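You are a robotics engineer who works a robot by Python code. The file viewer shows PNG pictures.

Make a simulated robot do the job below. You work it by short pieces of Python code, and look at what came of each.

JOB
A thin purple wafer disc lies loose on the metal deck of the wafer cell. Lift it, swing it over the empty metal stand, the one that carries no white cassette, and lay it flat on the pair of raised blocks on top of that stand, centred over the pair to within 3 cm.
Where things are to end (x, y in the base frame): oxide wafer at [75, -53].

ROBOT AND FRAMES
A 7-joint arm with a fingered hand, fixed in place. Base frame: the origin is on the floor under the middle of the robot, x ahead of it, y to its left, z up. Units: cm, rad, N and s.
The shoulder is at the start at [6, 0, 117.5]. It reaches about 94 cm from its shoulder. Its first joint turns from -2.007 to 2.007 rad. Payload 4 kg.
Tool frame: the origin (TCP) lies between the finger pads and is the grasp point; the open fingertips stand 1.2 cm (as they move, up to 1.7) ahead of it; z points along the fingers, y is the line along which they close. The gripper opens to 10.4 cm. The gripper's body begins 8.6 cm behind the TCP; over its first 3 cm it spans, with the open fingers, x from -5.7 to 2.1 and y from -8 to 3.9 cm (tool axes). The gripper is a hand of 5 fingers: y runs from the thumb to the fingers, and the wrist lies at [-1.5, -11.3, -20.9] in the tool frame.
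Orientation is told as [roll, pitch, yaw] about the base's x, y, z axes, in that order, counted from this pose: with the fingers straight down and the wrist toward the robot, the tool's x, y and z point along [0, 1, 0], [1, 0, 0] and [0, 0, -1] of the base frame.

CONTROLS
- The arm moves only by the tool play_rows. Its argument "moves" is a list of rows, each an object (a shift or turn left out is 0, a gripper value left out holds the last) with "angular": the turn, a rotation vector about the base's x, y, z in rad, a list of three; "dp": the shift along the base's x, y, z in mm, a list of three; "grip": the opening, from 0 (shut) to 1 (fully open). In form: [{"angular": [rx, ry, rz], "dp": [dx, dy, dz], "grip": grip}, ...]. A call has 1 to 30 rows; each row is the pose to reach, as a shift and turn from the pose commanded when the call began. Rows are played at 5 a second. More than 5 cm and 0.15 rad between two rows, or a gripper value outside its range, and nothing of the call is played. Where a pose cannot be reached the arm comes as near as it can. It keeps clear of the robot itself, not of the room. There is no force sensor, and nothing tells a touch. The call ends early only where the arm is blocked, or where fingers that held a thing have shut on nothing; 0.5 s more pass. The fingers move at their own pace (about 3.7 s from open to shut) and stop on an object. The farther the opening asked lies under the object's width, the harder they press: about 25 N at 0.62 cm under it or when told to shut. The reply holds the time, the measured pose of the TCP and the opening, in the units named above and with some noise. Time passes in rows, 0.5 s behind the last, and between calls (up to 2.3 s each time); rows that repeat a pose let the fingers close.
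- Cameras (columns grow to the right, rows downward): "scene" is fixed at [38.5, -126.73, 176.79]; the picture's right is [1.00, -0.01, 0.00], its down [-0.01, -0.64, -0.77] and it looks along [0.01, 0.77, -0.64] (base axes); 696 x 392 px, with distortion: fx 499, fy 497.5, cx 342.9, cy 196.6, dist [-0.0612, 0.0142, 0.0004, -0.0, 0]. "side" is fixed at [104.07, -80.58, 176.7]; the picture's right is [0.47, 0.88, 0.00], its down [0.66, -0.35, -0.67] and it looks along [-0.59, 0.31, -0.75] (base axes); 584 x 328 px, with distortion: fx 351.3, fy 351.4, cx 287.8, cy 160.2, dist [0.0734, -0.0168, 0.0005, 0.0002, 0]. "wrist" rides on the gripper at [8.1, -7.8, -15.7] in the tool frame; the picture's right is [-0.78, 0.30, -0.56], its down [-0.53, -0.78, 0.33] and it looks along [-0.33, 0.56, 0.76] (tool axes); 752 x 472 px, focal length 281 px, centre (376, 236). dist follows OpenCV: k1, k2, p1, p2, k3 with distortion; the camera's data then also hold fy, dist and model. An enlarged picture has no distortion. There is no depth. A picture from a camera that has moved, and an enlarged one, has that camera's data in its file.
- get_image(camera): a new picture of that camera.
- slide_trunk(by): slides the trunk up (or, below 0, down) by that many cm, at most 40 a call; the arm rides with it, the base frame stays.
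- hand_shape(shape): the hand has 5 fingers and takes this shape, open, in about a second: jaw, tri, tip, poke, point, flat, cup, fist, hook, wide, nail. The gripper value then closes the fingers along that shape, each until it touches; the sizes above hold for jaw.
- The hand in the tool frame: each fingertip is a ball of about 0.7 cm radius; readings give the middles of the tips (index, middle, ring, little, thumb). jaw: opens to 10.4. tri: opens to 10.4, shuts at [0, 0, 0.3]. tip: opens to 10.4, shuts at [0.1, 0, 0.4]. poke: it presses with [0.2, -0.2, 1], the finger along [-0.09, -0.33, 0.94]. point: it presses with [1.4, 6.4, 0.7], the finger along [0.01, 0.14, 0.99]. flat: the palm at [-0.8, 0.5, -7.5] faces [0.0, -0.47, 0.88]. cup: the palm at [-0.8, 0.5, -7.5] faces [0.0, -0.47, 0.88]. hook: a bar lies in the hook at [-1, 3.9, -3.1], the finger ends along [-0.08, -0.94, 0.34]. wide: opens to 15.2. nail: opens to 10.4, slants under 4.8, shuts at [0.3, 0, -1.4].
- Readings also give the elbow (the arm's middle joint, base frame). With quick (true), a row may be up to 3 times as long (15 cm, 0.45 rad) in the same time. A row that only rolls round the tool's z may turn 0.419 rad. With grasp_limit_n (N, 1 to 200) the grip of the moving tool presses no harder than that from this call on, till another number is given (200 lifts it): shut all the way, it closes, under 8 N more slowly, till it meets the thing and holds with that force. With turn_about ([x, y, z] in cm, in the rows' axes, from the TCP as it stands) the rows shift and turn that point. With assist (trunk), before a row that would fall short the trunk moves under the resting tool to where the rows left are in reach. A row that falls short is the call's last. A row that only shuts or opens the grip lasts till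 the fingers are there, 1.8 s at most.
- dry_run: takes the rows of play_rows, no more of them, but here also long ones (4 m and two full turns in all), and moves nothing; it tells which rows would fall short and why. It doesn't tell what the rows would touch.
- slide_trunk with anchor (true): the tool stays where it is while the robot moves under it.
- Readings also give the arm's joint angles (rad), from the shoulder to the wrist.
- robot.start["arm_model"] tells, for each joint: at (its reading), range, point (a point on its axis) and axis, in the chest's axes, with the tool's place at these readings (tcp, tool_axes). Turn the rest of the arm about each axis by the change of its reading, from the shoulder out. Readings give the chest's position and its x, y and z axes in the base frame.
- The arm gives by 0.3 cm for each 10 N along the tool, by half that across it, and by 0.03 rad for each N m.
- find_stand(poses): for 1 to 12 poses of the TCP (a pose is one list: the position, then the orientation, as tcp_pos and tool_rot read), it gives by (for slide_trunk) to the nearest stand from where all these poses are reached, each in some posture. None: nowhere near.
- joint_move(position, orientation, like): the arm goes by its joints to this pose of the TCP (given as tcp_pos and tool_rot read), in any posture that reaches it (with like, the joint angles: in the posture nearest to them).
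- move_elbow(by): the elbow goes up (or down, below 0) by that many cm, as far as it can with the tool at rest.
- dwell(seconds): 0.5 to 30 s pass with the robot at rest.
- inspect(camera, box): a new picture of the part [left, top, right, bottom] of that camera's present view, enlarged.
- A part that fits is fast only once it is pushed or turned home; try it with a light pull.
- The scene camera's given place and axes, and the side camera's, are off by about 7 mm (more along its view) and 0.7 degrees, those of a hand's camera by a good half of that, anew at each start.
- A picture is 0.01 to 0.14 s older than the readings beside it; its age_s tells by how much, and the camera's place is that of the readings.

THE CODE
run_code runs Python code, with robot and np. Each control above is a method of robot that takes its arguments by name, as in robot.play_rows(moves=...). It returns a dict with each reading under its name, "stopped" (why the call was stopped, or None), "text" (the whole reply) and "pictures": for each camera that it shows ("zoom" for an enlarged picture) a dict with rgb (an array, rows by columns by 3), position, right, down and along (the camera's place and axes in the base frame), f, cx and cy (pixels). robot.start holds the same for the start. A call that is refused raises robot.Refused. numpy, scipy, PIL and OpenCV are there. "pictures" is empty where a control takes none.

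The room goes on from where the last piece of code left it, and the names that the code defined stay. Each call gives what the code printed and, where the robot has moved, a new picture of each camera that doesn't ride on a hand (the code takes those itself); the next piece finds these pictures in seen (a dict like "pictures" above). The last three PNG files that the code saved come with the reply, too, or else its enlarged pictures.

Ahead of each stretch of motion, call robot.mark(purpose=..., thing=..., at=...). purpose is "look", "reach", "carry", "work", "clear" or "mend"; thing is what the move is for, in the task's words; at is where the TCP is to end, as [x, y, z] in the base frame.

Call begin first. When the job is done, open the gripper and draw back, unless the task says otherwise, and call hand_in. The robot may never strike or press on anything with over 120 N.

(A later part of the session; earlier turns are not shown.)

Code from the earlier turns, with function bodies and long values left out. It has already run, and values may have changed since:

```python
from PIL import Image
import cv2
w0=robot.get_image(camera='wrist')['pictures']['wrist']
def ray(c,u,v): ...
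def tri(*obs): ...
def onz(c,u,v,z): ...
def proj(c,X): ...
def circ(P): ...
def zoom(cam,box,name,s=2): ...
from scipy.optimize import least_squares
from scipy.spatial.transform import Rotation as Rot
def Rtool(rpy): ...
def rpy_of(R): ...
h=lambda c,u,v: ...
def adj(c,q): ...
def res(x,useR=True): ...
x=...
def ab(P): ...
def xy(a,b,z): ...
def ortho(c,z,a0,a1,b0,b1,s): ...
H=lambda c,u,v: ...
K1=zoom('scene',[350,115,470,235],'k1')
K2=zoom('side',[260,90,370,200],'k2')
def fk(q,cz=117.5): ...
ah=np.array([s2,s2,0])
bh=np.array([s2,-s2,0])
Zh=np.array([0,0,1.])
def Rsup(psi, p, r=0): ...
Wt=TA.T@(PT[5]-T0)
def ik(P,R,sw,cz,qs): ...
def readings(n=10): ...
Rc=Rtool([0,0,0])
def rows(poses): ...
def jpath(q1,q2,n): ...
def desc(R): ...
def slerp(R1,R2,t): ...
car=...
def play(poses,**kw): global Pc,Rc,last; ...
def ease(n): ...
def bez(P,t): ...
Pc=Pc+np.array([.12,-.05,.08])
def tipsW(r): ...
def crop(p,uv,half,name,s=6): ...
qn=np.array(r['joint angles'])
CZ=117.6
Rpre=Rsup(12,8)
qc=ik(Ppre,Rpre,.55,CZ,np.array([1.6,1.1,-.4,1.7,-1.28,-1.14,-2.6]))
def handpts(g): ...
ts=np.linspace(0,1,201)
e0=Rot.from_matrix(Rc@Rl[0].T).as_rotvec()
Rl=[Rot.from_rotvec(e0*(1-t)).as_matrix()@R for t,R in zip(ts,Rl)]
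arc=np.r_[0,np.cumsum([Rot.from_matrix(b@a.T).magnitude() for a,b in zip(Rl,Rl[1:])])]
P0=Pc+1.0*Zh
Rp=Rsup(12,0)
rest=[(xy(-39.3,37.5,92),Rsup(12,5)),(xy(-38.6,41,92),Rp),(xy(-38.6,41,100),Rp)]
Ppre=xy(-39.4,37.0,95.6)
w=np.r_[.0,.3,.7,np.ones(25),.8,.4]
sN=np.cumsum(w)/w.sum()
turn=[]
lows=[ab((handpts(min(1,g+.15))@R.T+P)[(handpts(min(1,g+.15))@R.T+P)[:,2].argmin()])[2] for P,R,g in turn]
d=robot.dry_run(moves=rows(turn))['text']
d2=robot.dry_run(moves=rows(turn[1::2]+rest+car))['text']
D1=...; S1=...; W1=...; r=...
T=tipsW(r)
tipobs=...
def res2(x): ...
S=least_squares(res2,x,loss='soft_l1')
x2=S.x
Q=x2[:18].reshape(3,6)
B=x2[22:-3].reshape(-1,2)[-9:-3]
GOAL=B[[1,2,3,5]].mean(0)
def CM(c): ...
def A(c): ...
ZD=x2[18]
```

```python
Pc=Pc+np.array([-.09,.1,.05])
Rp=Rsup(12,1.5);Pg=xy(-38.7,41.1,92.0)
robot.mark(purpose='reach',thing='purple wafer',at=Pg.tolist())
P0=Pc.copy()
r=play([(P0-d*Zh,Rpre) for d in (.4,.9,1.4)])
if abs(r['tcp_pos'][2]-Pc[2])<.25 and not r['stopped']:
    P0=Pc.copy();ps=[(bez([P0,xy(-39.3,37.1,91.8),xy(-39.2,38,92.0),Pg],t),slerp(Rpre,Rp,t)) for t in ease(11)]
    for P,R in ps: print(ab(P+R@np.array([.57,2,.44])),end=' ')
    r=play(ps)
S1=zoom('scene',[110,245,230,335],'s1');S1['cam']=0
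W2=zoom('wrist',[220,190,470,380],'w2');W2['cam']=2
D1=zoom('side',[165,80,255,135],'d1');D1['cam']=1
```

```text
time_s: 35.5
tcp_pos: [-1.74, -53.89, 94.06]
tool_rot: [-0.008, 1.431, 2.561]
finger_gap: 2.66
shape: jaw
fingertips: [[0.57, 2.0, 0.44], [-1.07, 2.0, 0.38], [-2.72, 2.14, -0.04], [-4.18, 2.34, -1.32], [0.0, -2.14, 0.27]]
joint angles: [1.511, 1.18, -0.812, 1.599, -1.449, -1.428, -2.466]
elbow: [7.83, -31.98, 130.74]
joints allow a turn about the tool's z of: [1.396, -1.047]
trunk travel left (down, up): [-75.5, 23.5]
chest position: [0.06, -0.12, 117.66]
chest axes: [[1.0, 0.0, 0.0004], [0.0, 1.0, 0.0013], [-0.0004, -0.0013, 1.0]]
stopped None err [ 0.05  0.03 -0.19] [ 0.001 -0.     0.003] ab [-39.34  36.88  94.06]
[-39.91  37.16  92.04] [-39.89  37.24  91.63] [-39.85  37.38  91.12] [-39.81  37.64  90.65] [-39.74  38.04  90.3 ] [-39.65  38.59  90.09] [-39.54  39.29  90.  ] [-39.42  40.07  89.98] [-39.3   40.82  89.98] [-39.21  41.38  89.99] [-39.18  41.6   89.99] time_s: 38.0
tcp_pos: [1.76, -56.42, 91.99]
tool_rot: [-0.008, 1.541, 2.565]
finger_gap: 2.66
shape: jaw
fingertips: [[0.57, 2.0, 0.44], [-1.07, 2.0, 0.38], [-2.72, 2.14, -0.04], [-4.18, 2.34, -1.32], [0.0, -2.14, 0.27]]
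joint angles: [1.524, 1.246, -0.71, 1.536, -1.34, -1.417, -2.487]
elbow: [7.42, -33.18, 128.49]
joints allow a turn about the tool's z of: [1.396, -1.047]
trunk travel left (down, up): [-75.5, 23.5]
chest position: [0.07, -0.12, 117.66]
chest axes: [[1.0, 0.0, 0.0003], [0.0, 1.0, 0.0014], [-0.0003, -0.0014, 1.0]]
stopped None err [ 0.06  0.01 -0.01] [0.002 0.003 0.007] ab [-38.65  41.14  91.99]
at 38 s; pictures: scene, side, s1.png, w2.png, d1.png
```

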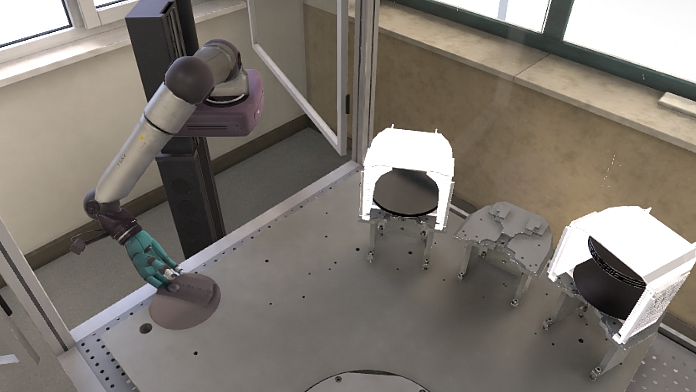

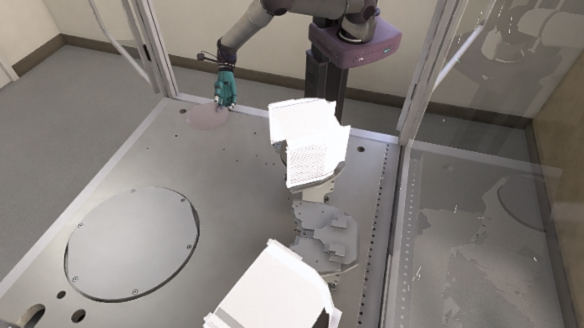

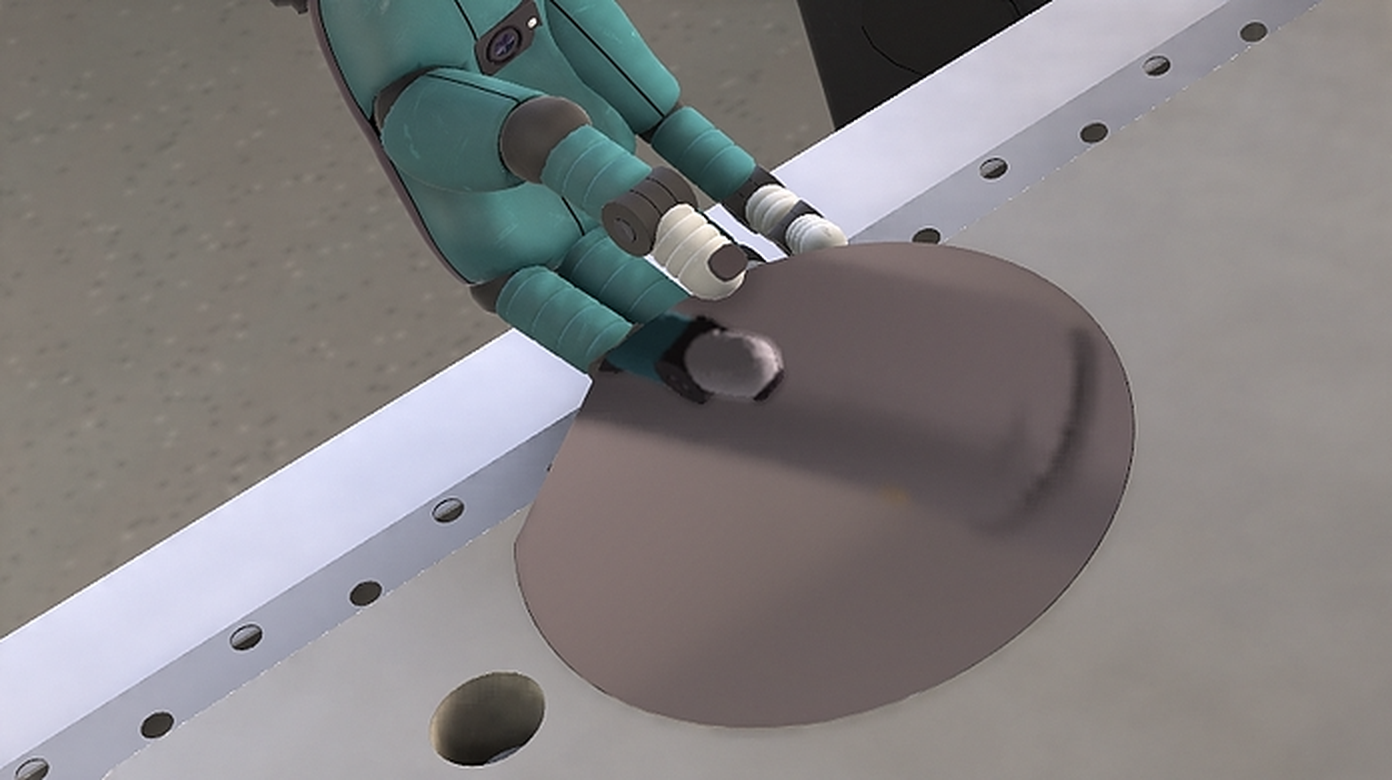

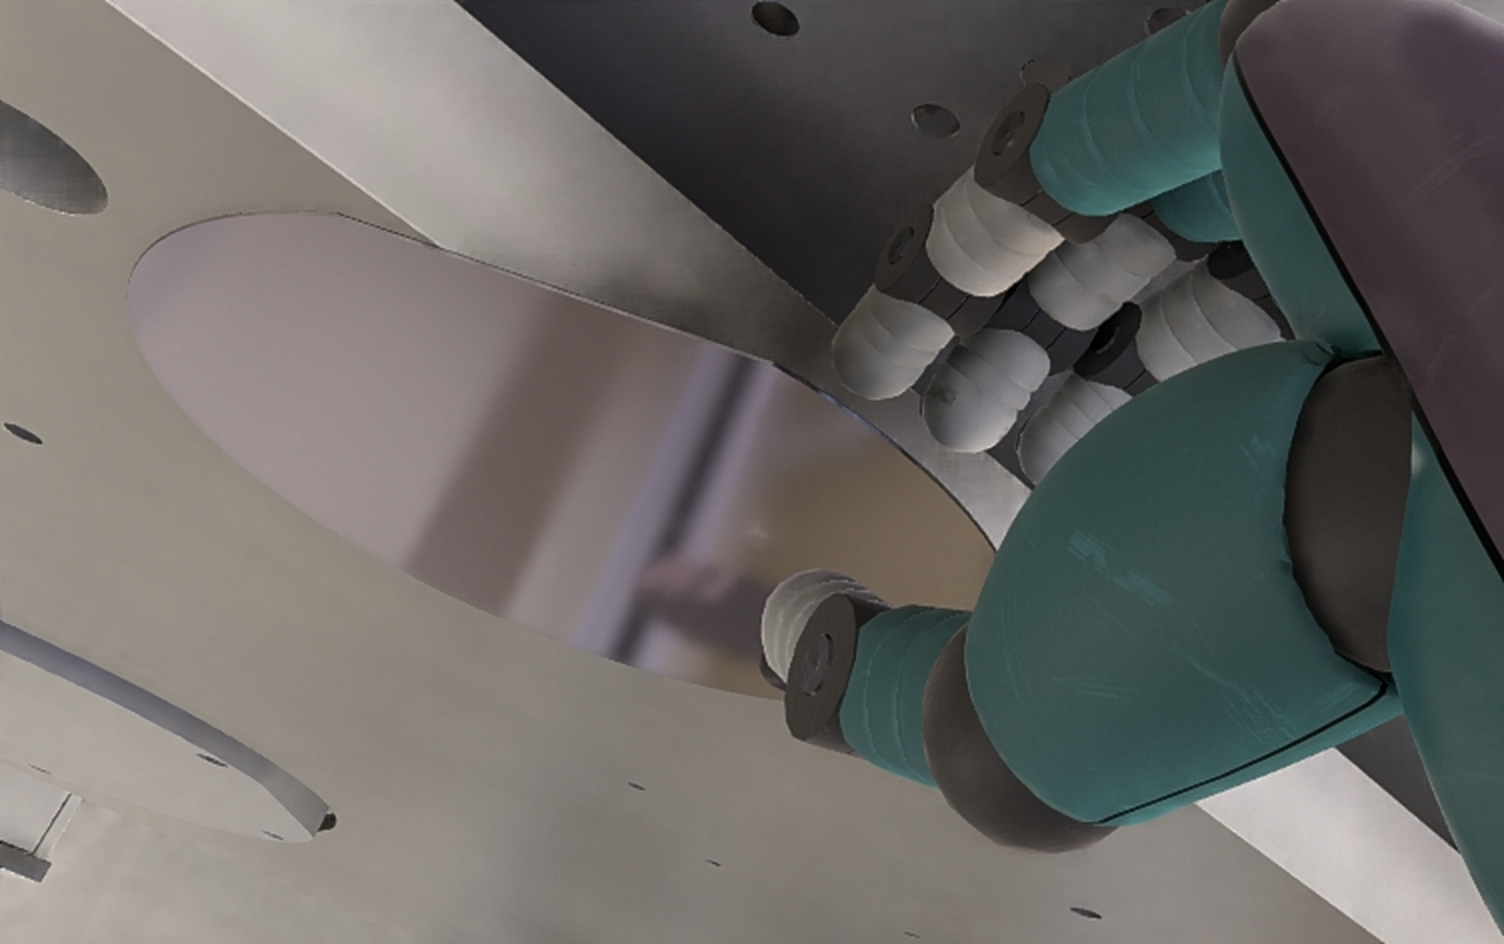

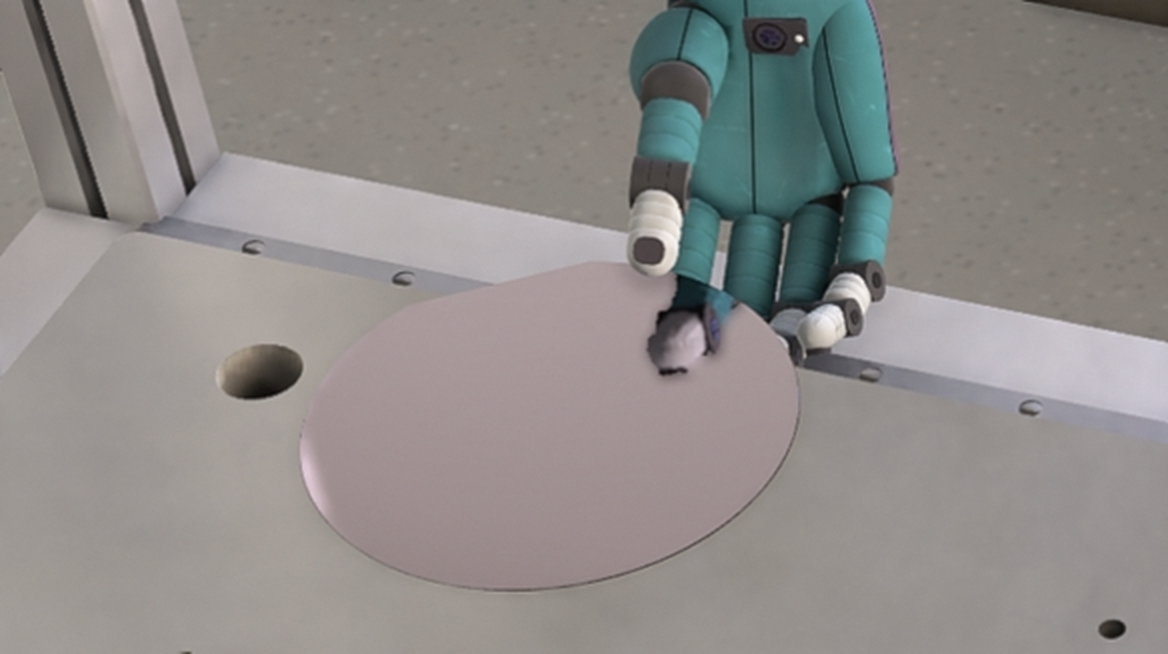

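```python
P0=Pc+.12*Zh+.12*bh
r=play([(P0,Rp,.15),(P0,Rp,0),(P0,Rp,0)],grasp_limit_n=15)
W2=zoom('wrist',[220,190,470,380],'w2');W2['cam']=2
S1=zoom('scene',[110,245,230,335],'s1');S1['cam']=0
```

```text
time_s: 39.8
tcp_pos: [1.86, -56.41, 92.17]
tool_rot: [0.047, 1.54, 2.618]
finger_gap: 0.0
shape: jaw
fingertips: [[0.52, 0.31, 0.34], [-1.02, 0.3, 0.38], [-2.7, 0.17, -0.04], [-4.34, 0.2, -1.18], [0.11, -0.73, 0.29]]
joint angles: [1.52, 1.243, -0.71, 1.538, -1.34, -1.415, -2.487]
elbow: [7.67, -33.1, 128.73]
joints allow a turn about the tool's z of: [1.396, -1.047]
trunk travel left (down, up): [-75.5, 23.5]
chest position: [0.07, -0.12, 117.67]
chest axes: [[1.0, 0.0, 0.0004], [0.0, 1.0, 0.0013], [-0.0004, -0.0013, 1.0]]
stopped None err [0.08 0.1  0.05] [0.001 0.005 0.005] ab [-38.57  41.2   92.17]
at 40 s; pictures: scene, side, w2.png, s1.png
```

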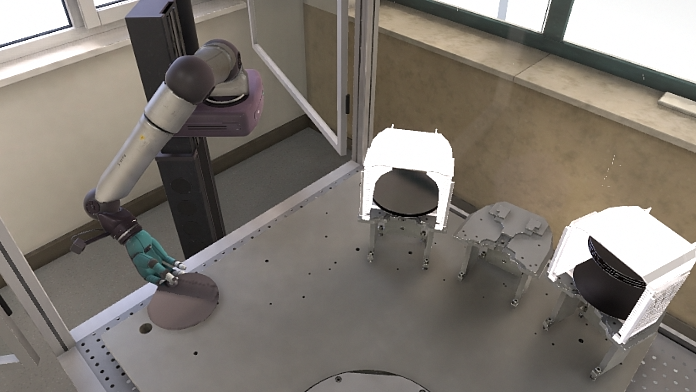

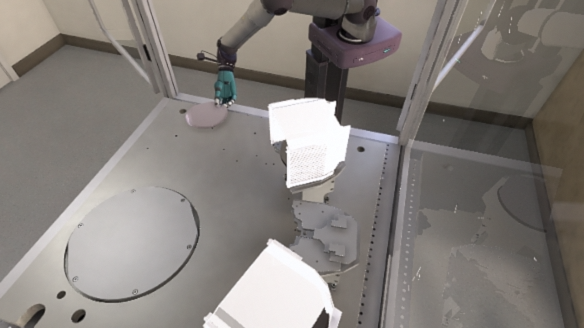

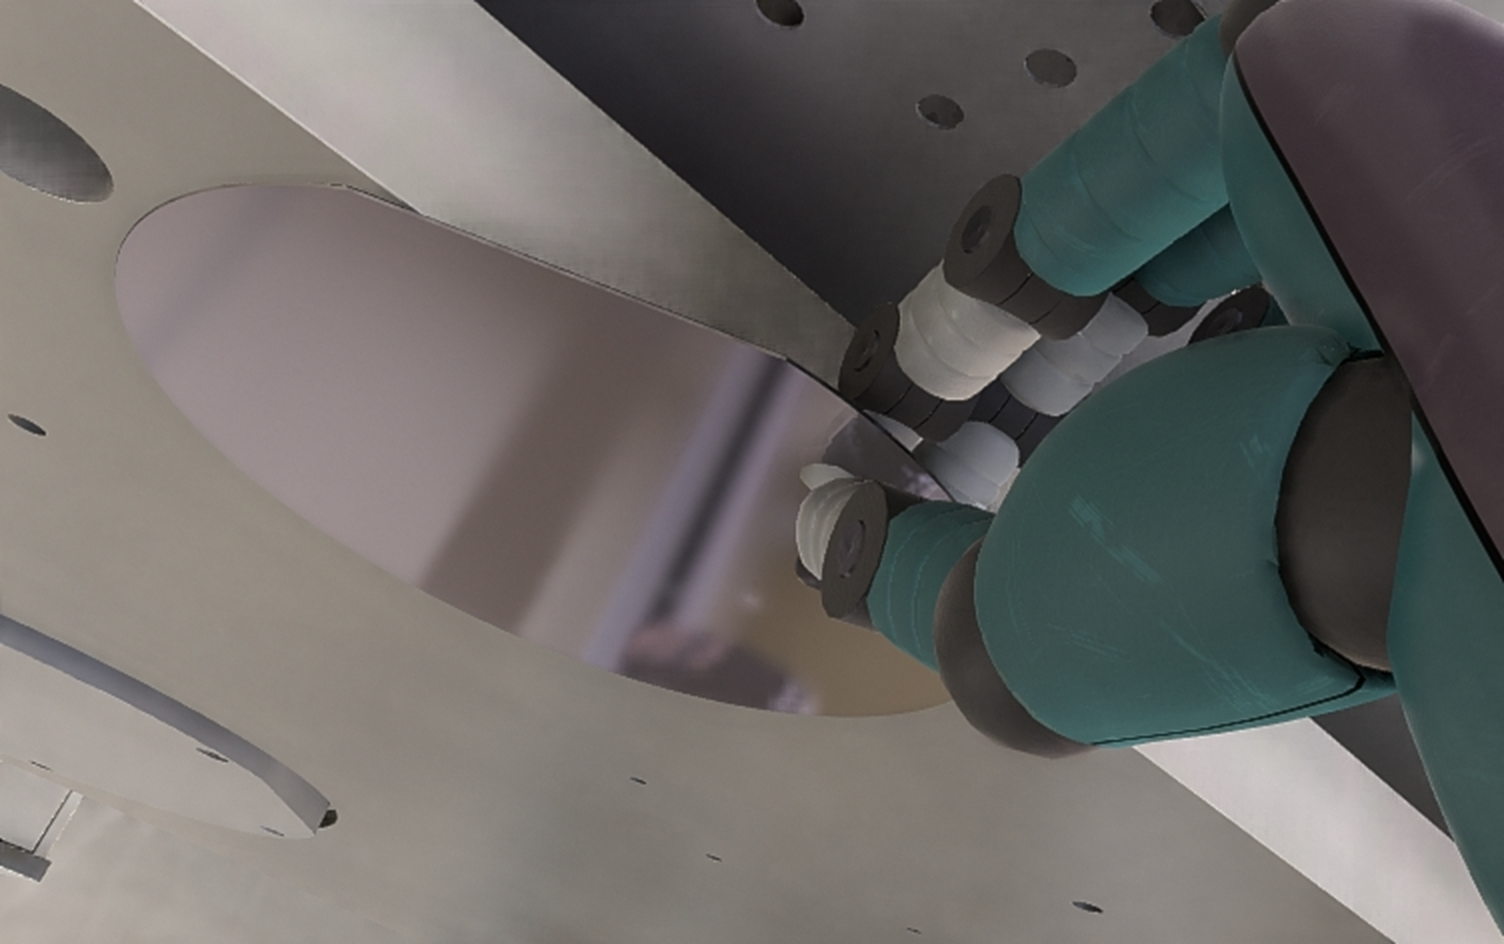

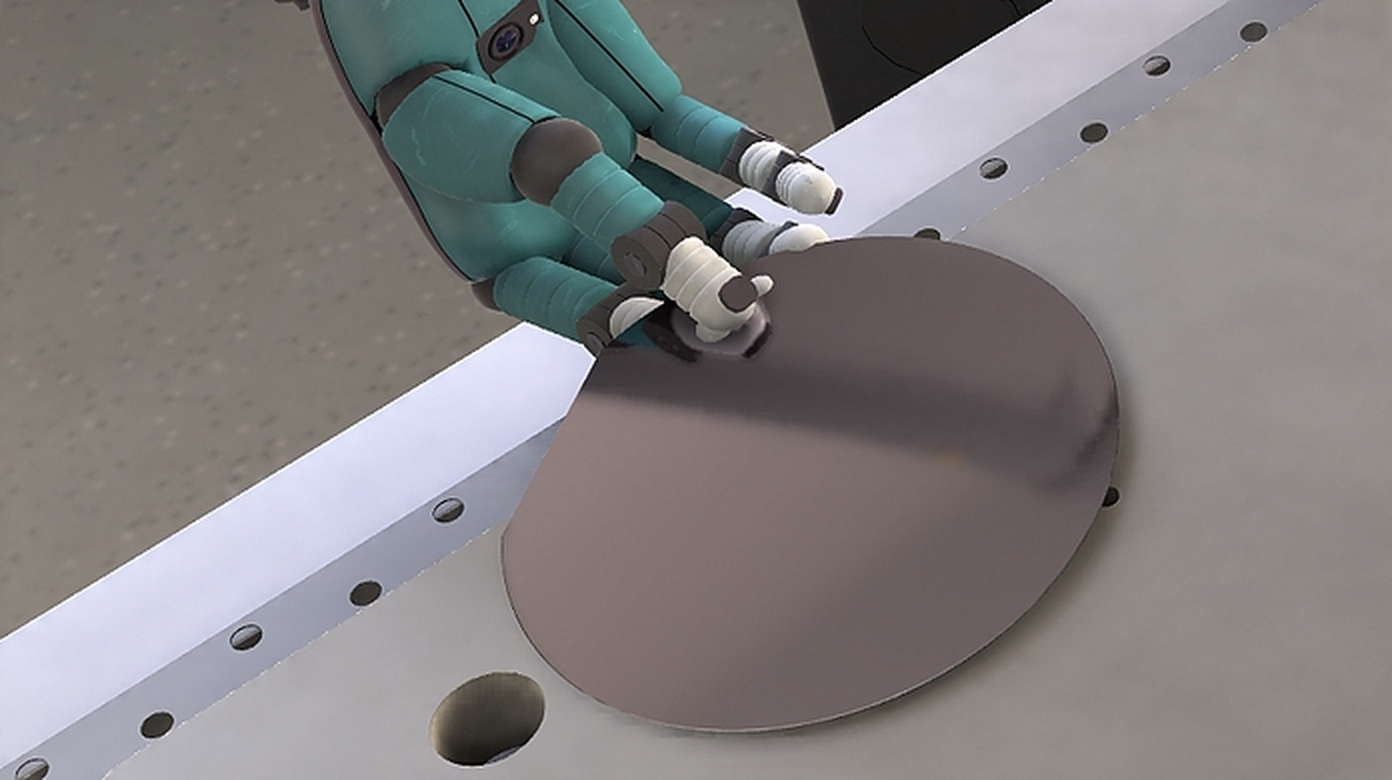

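```python
robot.mark(purpose='carry',thing='purple wafer',at=xy(18.5,83.3,111.5).tolist())
P0=Pc.copy()
r=play([(bez([P0,P0+3.5*Zh,P0+5*Zh+.8*bh+.5*ah],t),Rp) for t in ease(7)])
W2=zoom('wrist',[220,170,470,360],'w2');W2['cam']=2
S1=zoom('scene',[110,225,230,315],'s1');S1['cam']=0
D1=zoom('side',[160,75,250,130],'d1');D1['cam']=1
```

```text
time_s: 41.8
tcp_pos: [2.68, -56.67, 97.04]
tool_rot: [-0.03, 1.54, 2.542]
finger_gap: 0.0
shape: jaw
fingertips: [[0.35, 0.31, 0.44], [-1.02, 0.3, 0.38], [-2.73, 0.11, 0.0], [-4.34, 0.2, -1.18], [0.06, -0.72, 0.17]]
joint angles: [1.47, 1.134, -0.757, 1.588, -1.389, -1.431, -2.417]
elbow: [9.22, -31.49, 132.57]
joints allow a turn about the tool's z of: [1.571, -1.047]
trunk travel left (down, up): [-75.5, 23.5]
chest position: [0.08, -0.12, 117.66]
chest axes: [[1.0, 0.0, 0.0003], [0.0, 1.0, 0.0014], [-0.0003, -0.0014, 1.0]]
stopped None err [-0.02  0.05 -0.08] [0.003 0.003 0.006] ab [-38.18  41.97  97.04]
at 42 s; pictures: scene, side, w2.png, s1.png, d1.png
```

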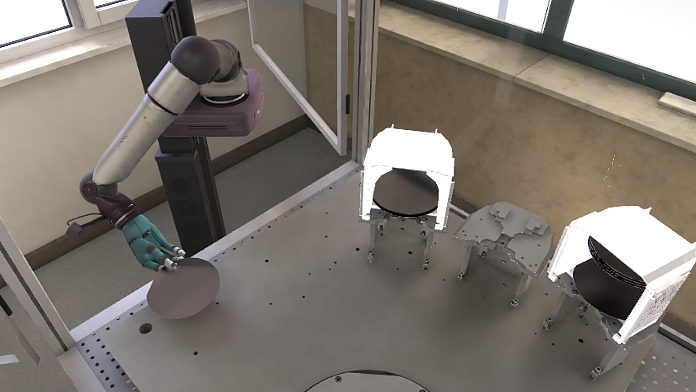

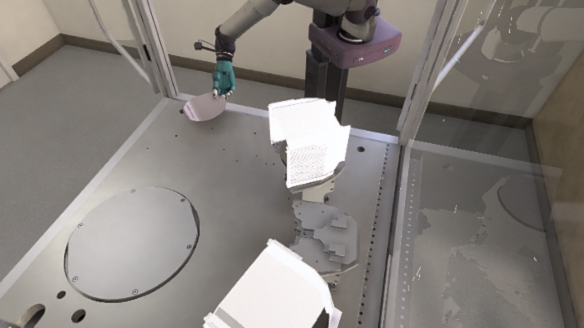

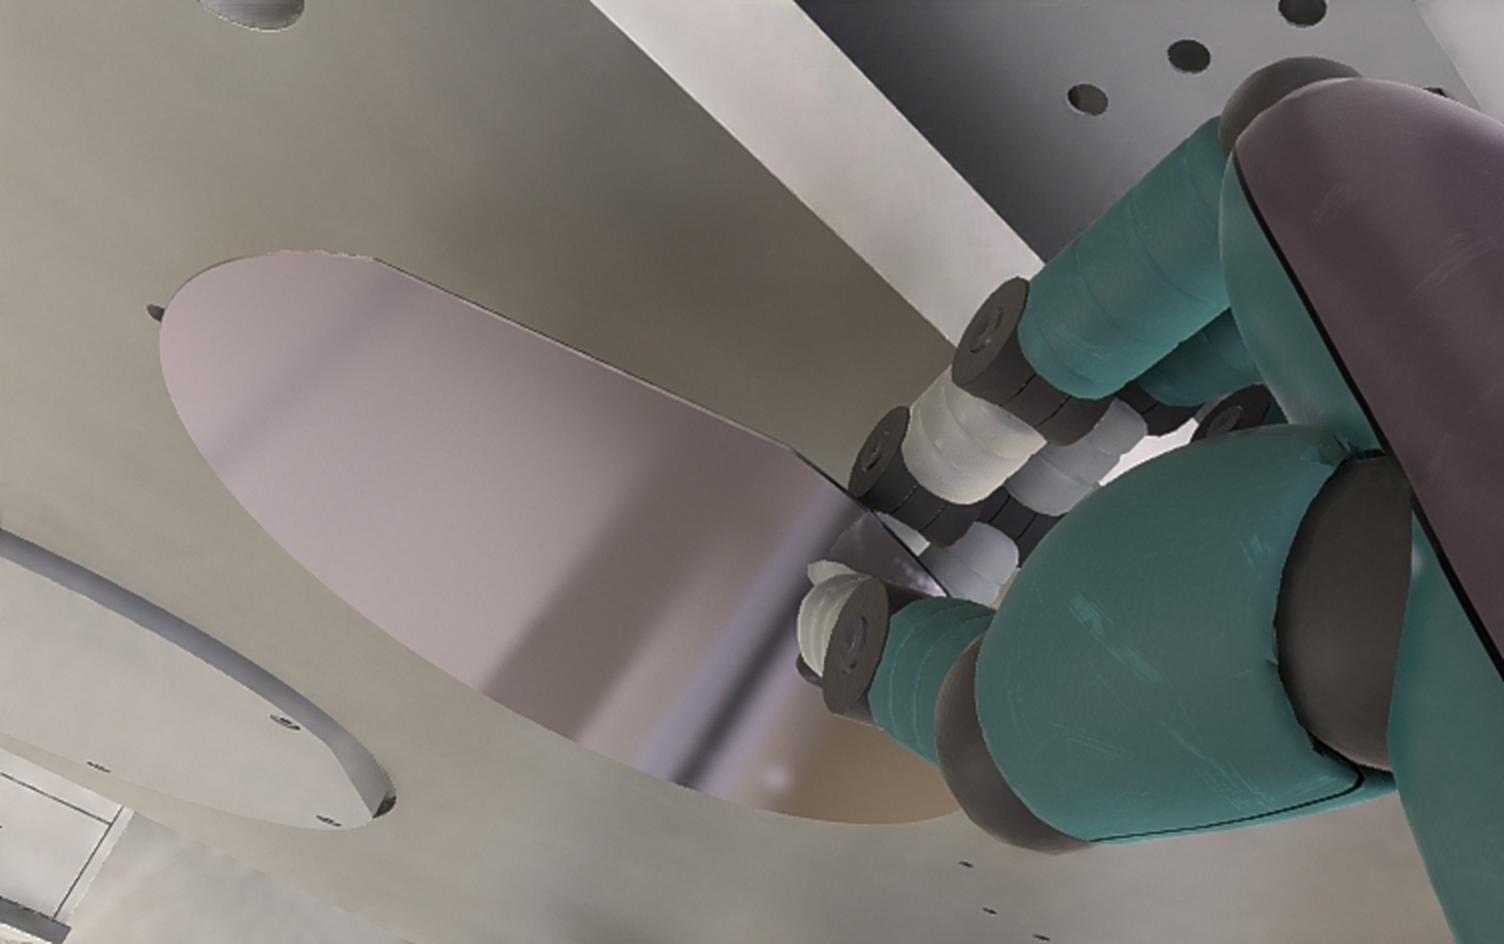

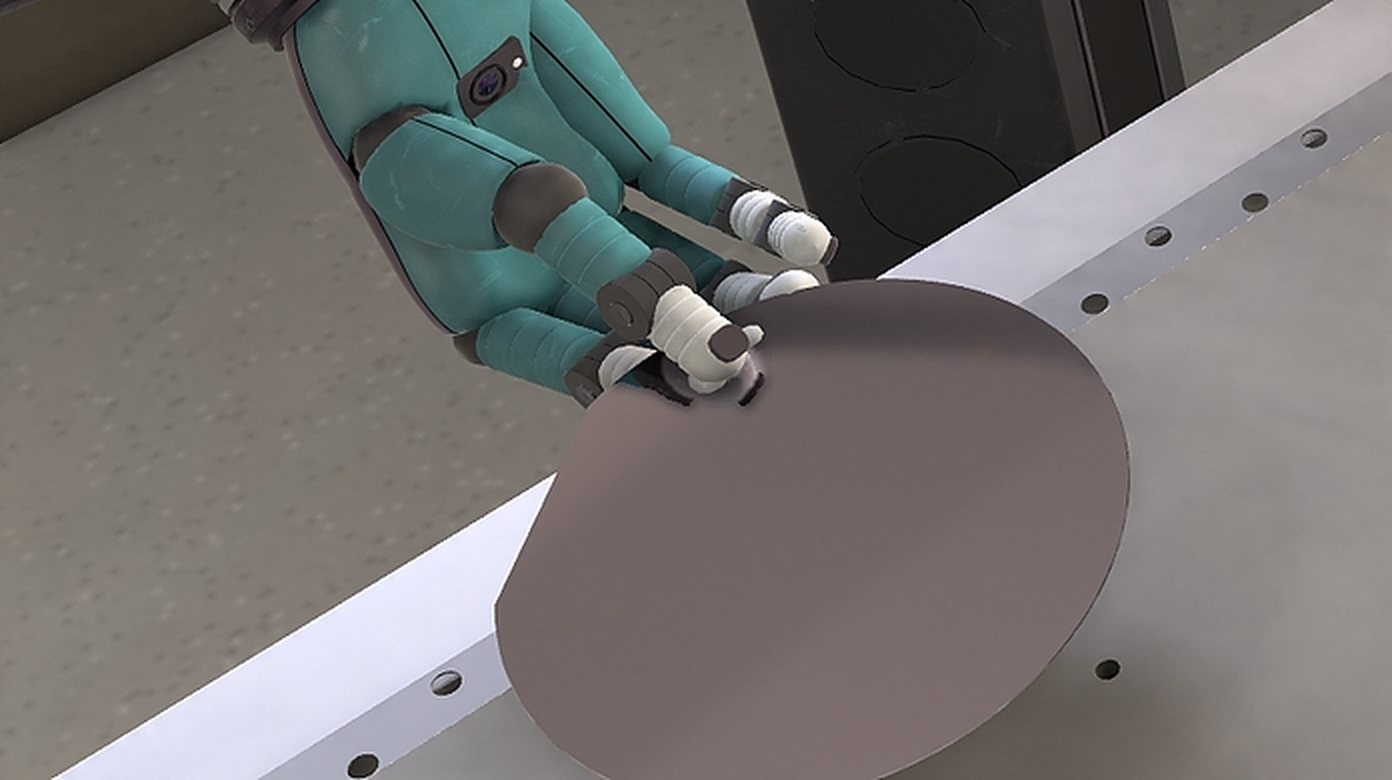

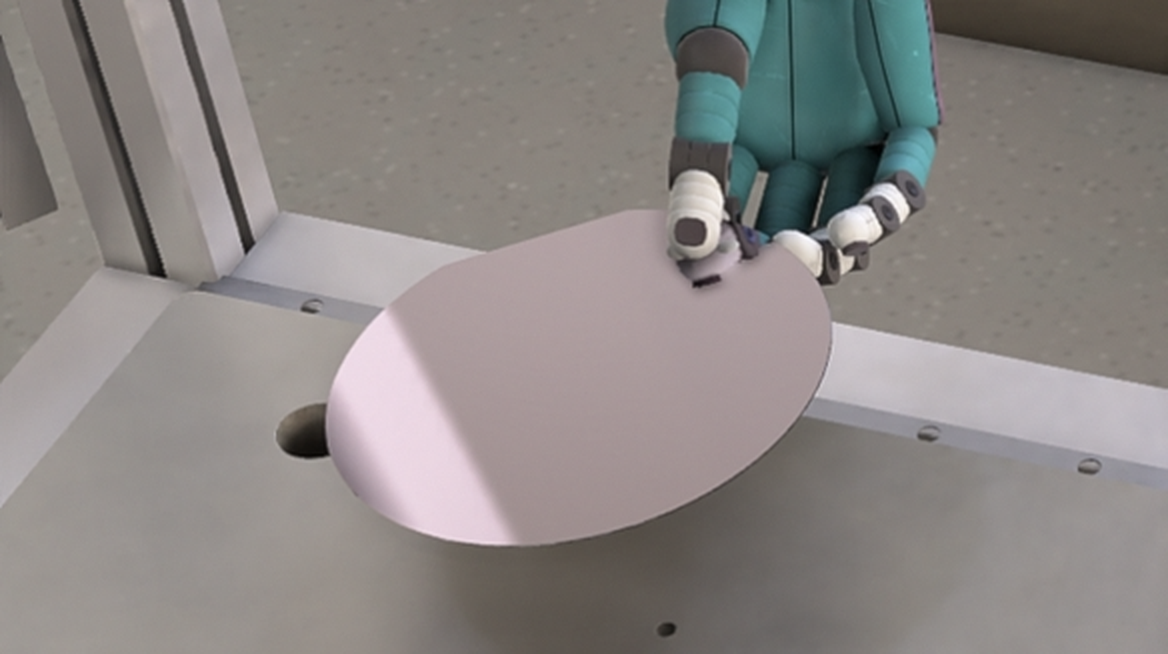

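```python
def fitw(obs,C0,n0=(0,0)):
    def f(x):
        n=np.r_[x[3:5],1];n=n/np.linalg.norm(n);o=[]
        for k,(c,pp) in enumerate(obs):
            c=A(c);off=x[5+3*k:8+3*k]
            for u,v in pp:
                p,d=ray(c,u/2,v/2);p=p+off;X=p+d*((x[:3]-p)@n)/(d@n);o.append((np.linalg.norm(X-x[:3])-7.5)/.05)
            o+=list(off/.15)
        return np.array(o)
    s=least_squares(f,np.r_[C0,n0,np.zeros(3*len(obs))],loss='soft_l1');n=np.r_[s.x[3:5],1];n/=np.linalg.norm(n)
    print('centre',s.x[:3].round(2),ab(s.x[:3]),'normal ab',ab(n),'tilt',np.degrees(np.arccos(n[2])).round(1),'cost',round(s.cost,1));return s.x[:3],n
C,n=fitw([(S1,((600,396),(496,605),(520,700),(595,777),(890,777),(1050,662),(1130,475),(1075,338),(1020,302),(885,279))),(D1,((327,420),(388,306),(400,523),(520,545),(690,503),(805,412),(832,335),(635,210))),(W2,((160,345),(290,251),(375,258),(790,446),(945,592),(870,824),(690,790),(480,693),(215,475)))],xy(-39,48,96))
Rm=Rtool(r['tool_rot']);Pm=np.array(r['tcp_pos'])
Ct=Rm.T@(C-Pm);nt=Rm.T@n;print(Ct,nt)
T1=zoom('side',[305,195,375,280],'t1');T1['cam']=1
T2=zoom('scene',[465,192,555,250],'t2');T2['cam']=0
```

```text
centre [  6.44 -61.77  97.03] [-39.13  48.23  97.03] normal ab [-0.1   0.03  0.99] tilt 5.8 cost 7.1
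[ 2.26921431 -0.16999162  5.91242143] [ 0.09962976 -0.99479763 -0.02125048]
at 42 s; pictures: t1.png, t2.png
```

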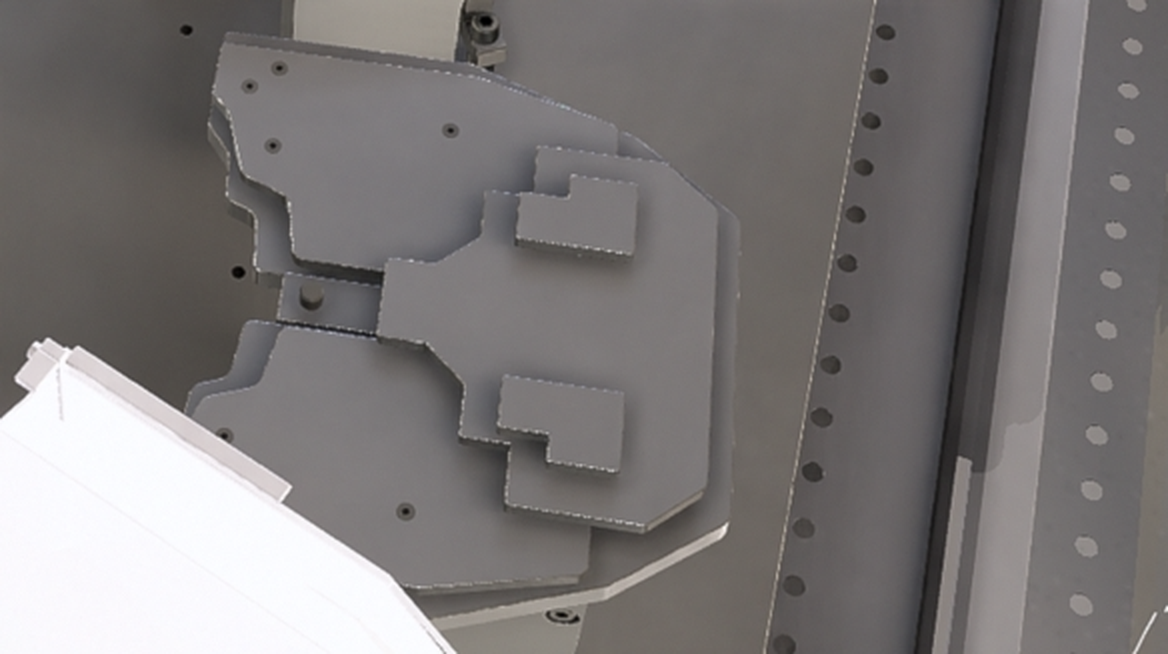

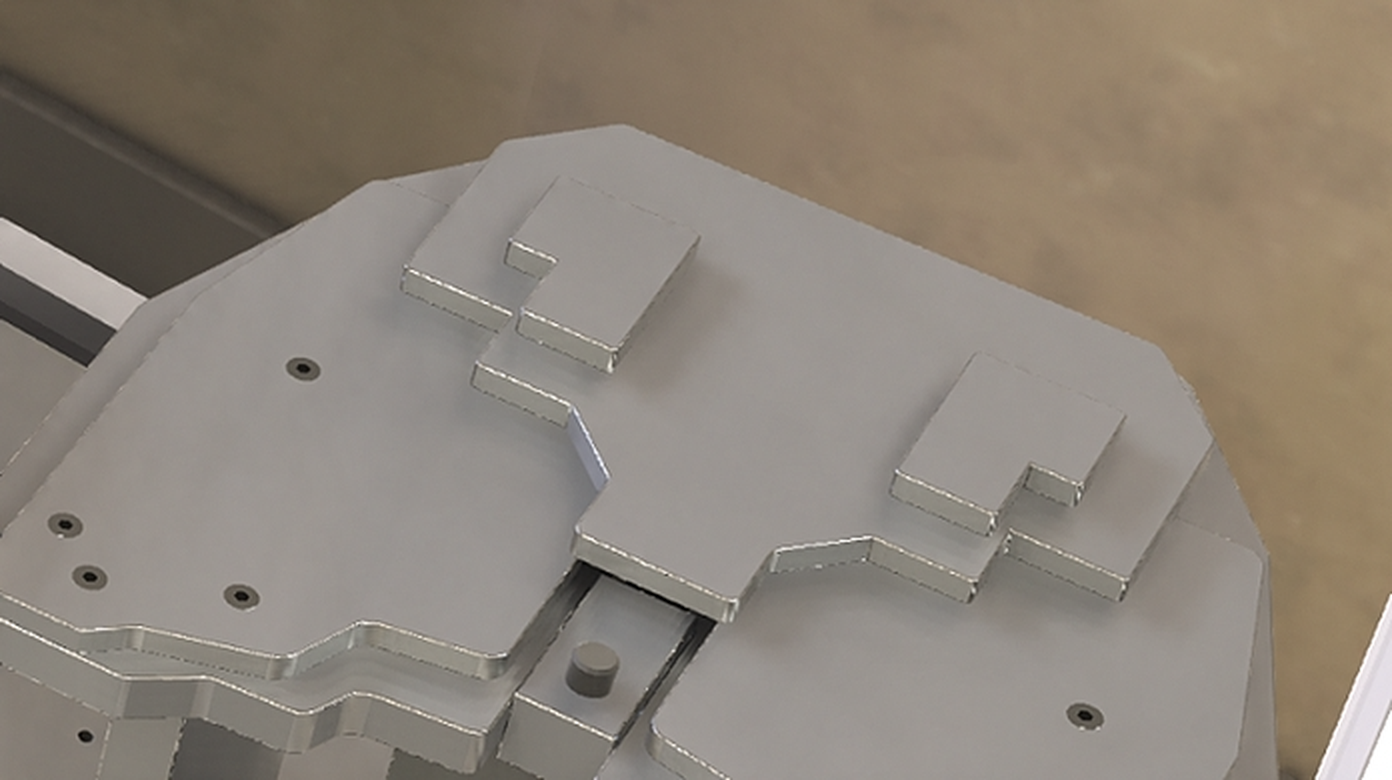

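```python
ZB=107.77
o=lambda pts,z:np.array([ab(onz(A(T1),u/2,v/2,z))[:2] for u,v in pts])
bl1=o([(518,193),(571,197),(571,176),(636,183),(634,251),(517,238)],ZB);bl2=o([(503,377),(623,392),(618,469),(548,459),(548,433),(499,426)],ZB)
mid=o([(538,147),(668,163),(717,207),(706,488),(643,525),(507,506)],107.29)
base=o([(226,33),(470,63),(640,138),(739,217),(728,522),(606,588),(420,619),(190,600)],106.3)
sidep=o([(222,46),(460,76),(617,127),(590,530),(577,577),(410,586),(190,560)],106.79)
print(bl1,bl2,mid,base,sidep)
cen=np.mean([[m['m10']/m['m00'],m['m01']/m['m00']] for m in(cv2.moments(bl1.astype(np.float32)),cv2.moments(bl2.astype(np.float32)))],0);print('pair centre',cen,xy(*cen,0))
for nm,p,q in [('finL',(583,62),(708,67)),('finR',(865,91),(794,210)),('topR',(895,122),(735,209)),('topL',(545,86),(641,53)),('sideR',(979,280),(589,326))]:
    X,e=tri(H(K1,*p),H(K2,*q));print(nm,ab(X),e)
cas=np.array([(-7.3,68.2),(1.4,82),(6.8,78.5),(8.3,77.3),(11.3,72.5),(12.9,69.8),(7.8,62.2),(1,62.5)])
casbox=np.array([(-7.3,68.2),(1.4,82),(14.9,73),(5.8,59.3)])
def dprism(P,poly,z0,z1):
    d=-cv2.pointPolygonTest(poly.astype(np.float32),(float(P[0]),float(P[1])),True);dz=max(P[2]-z1,z0-P[2])
    return np.hypot(max(d,0),max(dz,0)) if max(d,dz)>0 else max(d,dz)
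camc=np.array([8.1,-7.8,-15.7])-1.3*np.array([-.33,.56,.76]);fl=Wt+7*np.array([0,.6,.8])
body=[(camc,1.9)]+[(fl+(camc-fl)*t,.6) for t in(.4,.6,.8)]+[(Wt,3.9),(fl,3.8),(Wt+10*np.array([0,.6,.8]),3.4),(np.array([.5,-3,-9]),2),(np.array([1,1,-8]),1.6)]
def clear(P,R):
    B=[(ab(P+R@c),rr) for c,rr in body]
    return np.round([min(dprism(c,cas,100,122.2)-rr for c,rr in B),min(dprism(c,casbox,100,122.2)-rr for c,rr in B),min(29.6-c[0]-rr for c,rr in B)],1)
Cw=np.array([15.5,89.2])
for p in (5,10,15,20):
  for psi in (-10,-15,-20):
    for rr in (6,12):
        R=Rsup(psi,p,rr);nn=R@nt;na=np.array([nn@ah,nn@bh,nn[2]])
        zc=max(ZB+(na[:2]@(v-Cw))/na[2] for v in np.r_[bl1,bl2])
        P=xy(*Cw,zc)-R@Ct;I=ab(P+R@[.4,.5,.44])
        print(p,psi,rr,'tcp',ab(P),'n',na.round(2),'clear',clear(P,R),'idx',I,[round(-cv2.pointPolygonTest(k.astype(np.float32),tuple(I[:2]),True),1) for k in(mid,sidep,base)])
```

```text
[[13.36 87.13]
 [14.87 86.81]
 [14.72 86.11]
 [16.58 85.78]
 [16.96 88.04]
 [13.66 88.61]] [[14.25 93.05]
 [17.51 92.52]
 [17.82 94.82]
 [15.95 95.09]
 [15.79 94.34]
 [14.47 94.53]] [[13.56 85.09]
 [17.36 84.51]
 [19.   85.58]
 [20.22 94.42]
 [18.79 95.97]
 [15.18 96.51]] [[  3.34  83.19]
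 [ 10.87  82.06]
 [ 16.4   83.22]
 [ 19.71  85.08]
 [ 21.01  94.7 ]
 [ 18.21  97.53]
 [ 13.65  99.83]
 [  7.66 101.13]] [[  3.46  84.03]
 [ 10.72  82.96]
 [ 15.66  83.37]
 [ 17.46  96.28]
 [ 17.4   97.69]
 [ 13.2   99.24]
 [  7.4  100.27]]
pair centre [15.73588274 90.53609993] [ 75.1456396  -52.89174081   0.        ]
finL [  7.76  62.39 121.23] [0.0, 0.0]
finR [ 12.71  69.93 121.29] [0.0, 0.0]
topR [ 10.66  72.27 122.47] [0.3, 0.3]
topL [  5.05  63.06 121.85] [0.0, 0.0]
sideR [  6.72  78.43 121.37] [0.08, 0.08]
5 -10 6 tcp [ 18.73  83.75 108.27] n [-0.01  0.07  1.  ] clear [0.6 0.7 0.9] idx [ 18.22  84.07 107.77] [0.8, 2.4, 0.2]
5 -10 12 tcp [ 18.68  83.72 108.35] n [0.1  0.08 0.99] clear [ 1.3  1.4 -0.2] idx [ 18.13  84.03 107.91] [0.8, 2.4, 0.1]
5 -15 6 tcp [ 19.2   84.06 108.26] n [-0.01  0.06  1.  ] clear [ 2.3  2.4 -1.2] idx [ 18.66  84.32 107.77] [0.9, 2.8, 0.1]
5 -15 12 tcp [ 19.15  84.02 108.38] n [0.09 0.09 0.99] clear [ 2.9  3.  -2.3] idx [ 18.57  84.28 107.93] [0.9, 2.8, 0.1]
5 -20 6 tcp [ 19.63  84.4  108.25] n [-0.02  0.06  1.  ] clear [ 3.9  3.9 -3.2] idx [ 19.07  84.62 107.76] [0.8, 3.2, 0.1]
5 -20 12 tcp [ 19.59  84.36 108.4 ] n [0.08 0.1  0.99] clear [ 4.5  4.5 -4.3] idx [ 18.98  84.57 107.96] [0.8, 3.1, 0.1]
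10 -10 6 tcp [ 18.73  83.79 109.29] n [-0.02  0.15  0.99] clear [-0.1  0.   1.1] idx [ 18.22  84.06 108.76] [0.8, 2.4, 0.2]
10 -10 12 tcp [ 18.68  83.74 109.32] n [0.08 0.17 0.98] clear [ 0.6  0.7 -0. ] idx [ 18.13  84.01 108.85] [0.8, 2.4, 0.2]
10 -15 6 tcp [ 19.19  84.09 109.27] n [-0.03  0.15  0.99] clear [ 1.5  1.6 -0.9] idx [ 18.66  84.31 108.74] [0.9, 2.8, 0.2]
10 -15 12 tcp [ 19.15  84.03 109.33] n [0.07 0.17 0.98] clear [ 2.1  2.2 -2. ] idx [ 18.57  84.26 108.85] [0.9, 2.8, 0.2]
10 -20 6 tcp [ 19.62  84.43 109.24] n [-0.05  0.15  0.99] clear [ 3.1  3.1 -2.8] idx [ 19.08  84.61 108.72] [0.9, 3.2, 0.1]
10 -20 12 tcp [ 19.58  84.37 109.32] n [0.05 0.18 0.98] clear [ 3.8  3.6 -3.9] idx [ 18.99  84.54 108.84] [0.9, 3.1, 0.1]
15 -10 6 tcp [ 18.71  83.86 110.32] n [-0.04  0.24  0.97] clear [-0.1 -0.   1.3] idx [ 18.22  84.09 109.77] [0.8, 2.4, 0.1]
15 -10 12 tcp [ 18.67  83.79 110.31] n [0.07 0.25 0.97] clear [0.9 0.9 0.2] idx [ 18.13  84.02 109.81] [0.8, 2.4, 0.2]
15 -15 6 tcp [ 19.17  84.16 110.28] n [-0.06  0.23  0.97] clear [ 1.1  1.1 -0.5] idx [ 18.65  84.34 109.73] [0.8, 2.8, 0.1]
15 -15 12 tcp [ 19.13  84.09 110.29] n [0.04 0.26 0.97] clear [ 2.1  1.9 -1.6] idx [ 18.57  84.27 109.78] [0.9, 2.8, 0.1]
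15 -20 6 tcp [ 19.59  84.5  110.24] n [-0.08  0.23  0.97] clear [ 2.6  2.4 -2.3] idx [ 19.07  84.64 109.69] [0.8, 3.2, 0.1]
15 -20 12 tcp [ 19.56  84.43 110.28] n [0.02 0.26 0.97] clear [ 3.7  3.1 -3.4] idx [ 18.99  84.56 109.77] [0.8, 3.1, 0.1]
20 -10 6 tcp [ 18.69  83.98 111.36] n [-0.05  0.32  0.95] clear [1.8 1.8 1.6] idx [ 18.21  84.16 110.79] [0.8, 2.4, 0.1]
20 -10 12 tcp [ 18.65  83.89 111.32] n [0.05 0.33 0.94] clear [2.7 2.5 0.5] idx [ 18.12  84.08 110.78] [0.8, 2.3, 0.1]
20 -15 6 tcp [ 19.14  84.28 111.32] n [-0.08  0.31  0.95] clear [ 2.3  2.1 -0.1] idx [ 18.64  84.41 110.74] [0.8, 2.8, 0.1]
20 -15 12 tcp [ 19.1   84.19 111.31] n [0.02 0.34 0.94] clear [ 3.5  2.9 -1.2] idx [ 18.55  84.33 110.78] [0.8, 2.7, 0.1]
20 -20 6 tcp [ 19.55  84.61 111.25] n [-0.11  0.3   0.95] clear [ 3.3  2.8 -1.8] idx [ 19.04  84.7  110.67] [0.8, 3.2, 0.0]
20 -20 12 tcp [ 19.53  84.52 111.31] n [-0.01  0.34  0.94] clear [ 4.5  3.6 -2.9] idx [ 18.97  84.61 110.77] [0.8, 3.1, 0.0]
at 42 s; pictures: none, as the robot has not moved
```

```python
def placepose(Cw,psi,p,rr):
    R=Rsup(psi,p,rr);nn=R@nt;na=np.array([nn@ah,nn@bh,nn[2]])
    zc=max(ZB+(na[:2]@(v-Cw))/na[2] for v in np.r_[bl1,bl2]);P=xy(*Cw,zc)-R@Ct
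    I=ab(P+R@[.6,5.4,.35])
    print(p,psi,rr,'tcp',ab(P),'n',na.round(2),'clear',clear(P,R),'idx open',I,round(-cv2.pointPolygonTest(base.astype(np.float32),tuple(I[:2]),True),1),'reach',np.linalg.norm(P+R@Wt-[6,0,CZ]).round(1));return P,R
for a_ in ((-8,21,3),(-10,21,3),(-8,21,6),(-10,22,2),(-10,20,4)): placepose(np.array([15.7,89.3]),*a_)
Pf,Rf=placepose(np.array([15.7,89.3]),-9,21,4)
P0=Pc.copy();Pe=Pf+6*Zh
ctrl=[P0,xy(-33,45,122),xy(-12,54,138),xy(17,74,138),Pe+12*Zh,Pe]
tt=np.linspace(0,1,400);PP=np.array([bez(ctrl,t) for t in tt]);al=np.r_[0,np.cumsum(np.linalg.norm(np.diff(PP,axis=0),axis=1))]
w=np.r_[.15,.35,.55,.75,.9,np.ones(16),.95,.85,.75,.65,.55,.45,.35,.22,.1];sN=np.cumsum(w)/w.sum();print(al[-1],al[-1]/w.sum())
carry=[]
for s in sN:
    P=bez(ctrl,np.interp(s*al[-1],al,tt));k=np.clip((s-.45)/.5,0,1);k=k*k*(3-2*k)
    carry.append((P,Rsup(12-21*min(1,s/.9),1.5+19.5*k,4*min(1,s*4))))
u1=np.cross(nt,[0,0,1]);u1/=np.linalg.norm(u1);u2=np.cross(nt,u1);rim=np.array([Ct+7.5*(np.cos(t)*u1+np.sin(t)*u2) for t in np.linspace(0,6.28,36)])
for P,R in carry:
    pp=np.r_[rim,handpts(0)]@R.T+P
    print(ab(P),desc(R),clear(P,R),round(min(dprism(ab(q),casbox,100,122.5) for q in pp),1),(P+R@Wt)[2].round(0))
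print(robot.dry_run(moves=rows(carry))['text']);print(robot.dry_run(moves=rows(carry[1::2]+[(Pf,Rf)]))['text'])
```

```text
21 -8 3 tcp [ 18.72  84.05 111.62] n [-0.09  0.33  0.94] clear [1.9 1.9 2.8] idx open [ 18.07  82.34 106.49] 1.6 reach 68.5
21 -10 3 tcp [ 18.9   84.15 111.59] n [-0.11  0.32  0.94] clear [1.9 1.8 2. ] idx open [ 18.31  82.43 106.46] 1.6 reach 68.9
21 -8 6 tcp [ 18.71  84.   111.56] n [-0.04  0.34  0.94] clear [2.2 2.2 2.2] idx open [ 17.78  82.28 106.48] 1.5 reach 68.6
22 -10 2 tcp [ 18.9   84.2  111.81] n [-0.13  0.34  0.93] clear [2.2 2.1 2.3] idx open [ 18.41  82.4  106.7 ] 1.7 reach 69.2
20 -10 4 tcp [ 18.9   84.11 111.37] n [-0.09  0.31  0.95] clear [1.6 1.5 1.8] idx open [ 18.2   82.46 106.23] 1.5 reach 68.6
21 -9 4 tcp [ 18.81  84.08 111.59] n [-0.08  0.33  0.94] clear [2.  2.  2.2] idx open [ 18.09  82.36 106.47] 1.6 reach 68.7
95.77660037080939 4.063495985184955
[-38.07  42.09  97.71] [11.9  1.5  0.1] [46.  46.  65.4] 30.0 110.0
[-37.74  42.27  99.08] [11.5  1.5  0.3] [45.5 45.5 65. ] 29.7 111.0
[-37.15  42.59 101.21] [11.   1.5  0.7] [44.8 44.8 64.2] 29.0 113.0
[-36.17  43.1  104.05] [10.2  1.5  1.2] [43.7 43.7 63. ] 28.0 116.0
[-34.75  43.83 107.34] [9.3 1.5 1.8] [42.2 42.2 61.3] 26.5 119.0
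[-32.87  44.78 110.82] [8.3 1.5 2.5] [40.2 40.2 59.1] 24.5 123.0
[-30.72  45.9  114.07] [7.3 1.5 3.2] [37.8 37.8 56.6] 22.2 126.0
[-28.31  47.18 117.09] [6.4 1.5 3.9] [35.3 35.3 53.8] 19.6 129.0
[-25.69  48.6  119.84] [5.4 1.5 4. ] [32.5 32.5 50.9] 16.7 132.0
[-22.89  50.17 122.33] [4.4 1.5 4. ] [29.6 29.6 47.9] 13.6 134.0
[-19.94  51.87 124.56] [3.4 1.5 4. ] [26.5 26.5 44.6] 10.6 136.0
[-16.89  53.69 126.52] [2.4 1.5 4. ] [23.4 23.4 41.2] 8.1 138.0
[-13.75  55.63 128.22] [1.4 1.5 4. ] [20.4 20.4 37.7] 6.9 140.0
[-10.55  57.68 129.65] [0.4 2.  4. ] [17.4 17.4 34.1] 7.4 142.0
[ -7.31  59.84 130.82] [-0.6  3.1  4. ] [14.7 14.7 30.5] 7.7 143.0
[ -4.05  62.09 131.72] [-1.6  4.8  4. ] [12.3 12.3 26.9] 7.1 145.0
[ -0.8   64.45 132.34] [-2.6  6.9  4. ] [10.6 10.5 23.3] 6.9 146.0
[  2.42  66.9  132.66] [-3.5  9.3  4. ] [ 9.8  9.6 19.8] 7.5 147.0
[  5.59  69.45 132.66] [-4.5 11.7  4. ] [ 9.6  9.6 16.4] 7.8 148.0
[  8.65  72.08 132.27] [-5.5 14.2  4. ] [ 9.5  9.5 13.1] 7.2 148.0
[ 11.56  74.79 131.43] [-6.5 16.5  4. ] [9.  9.  9.9] 6.5 148.0
[ 14.09  77.38 130.1 ] [-7.5 18.3  4. ] [8.  8.  7.2] 5.8 147.0
[ 16.04  79.62 128.35] [-8.3 19.7  4. ] [7.2 6.5 5.1] 4.6 146.0
[ 17.38  81.41 126.29] [-9.  20.5  4. ] [6.8 5.  3.6] 3.8 144.0
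[ 18.18  82.68 124.13] [-9.  20.9  4. ] [6.6 3.9 2.8] 2.6 142.0
[ 18.58  83.46 122.07] [-9. 21.  4.] [6.6 3.4 2.4] 2.8 140.0
[ 18.74  83.87 120.3 ] [-9. 21.  4.] [6.7 3.4 2.3] 3.1 138.0
[ 18.79  84.04 118.89] [-9. 21.  4.] [6.9 3.5 2.2] 3.2 137.0
[ 18.81  84.08 118.  ] [-9. 21.  4.] [6.9 3.6 2.2] 3.2 136.0
[ 18.81  84.08 117.59] [-9. 21.  4.] [6.9 3.6 2.2] 3.3 136.0
would fall short: row 25, 26, 27 (row 25: joint 4 at its end (1 is at the shoulder); short by 0.9 cm and 0.0 rad; another posture of the arm reaches the last pose; with assist the robot looks for a place from which the rows are in reach)
fingertips at the last pose, as now bent (base frame): [[72.6, -46.6, 117.1], [73.7, -45.7, 117.1], [74.9, -44.5, 117.2], [75.5, -42.6, 117.5], [73.0, -46.5, 118.1]]
would fall short: row 13 (row 13: joint 4 at its end (1 is at the shoulder); short by 2.4 cm and 0.0 rad; another posture of the arm reaches the last pose; with assist the robot looks for a place from which the rows are in reach)
fingertips at the last pose, as now bent (base frame): [[72.6, -46.6, 111.1], [73.7, -45.7, 111.1], [74.9, -44.5, 111.2], [75.5, -42.6, 111.5], [73.0, -46.5, 112.1]]
at 42 s; pictures: scene, side
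```

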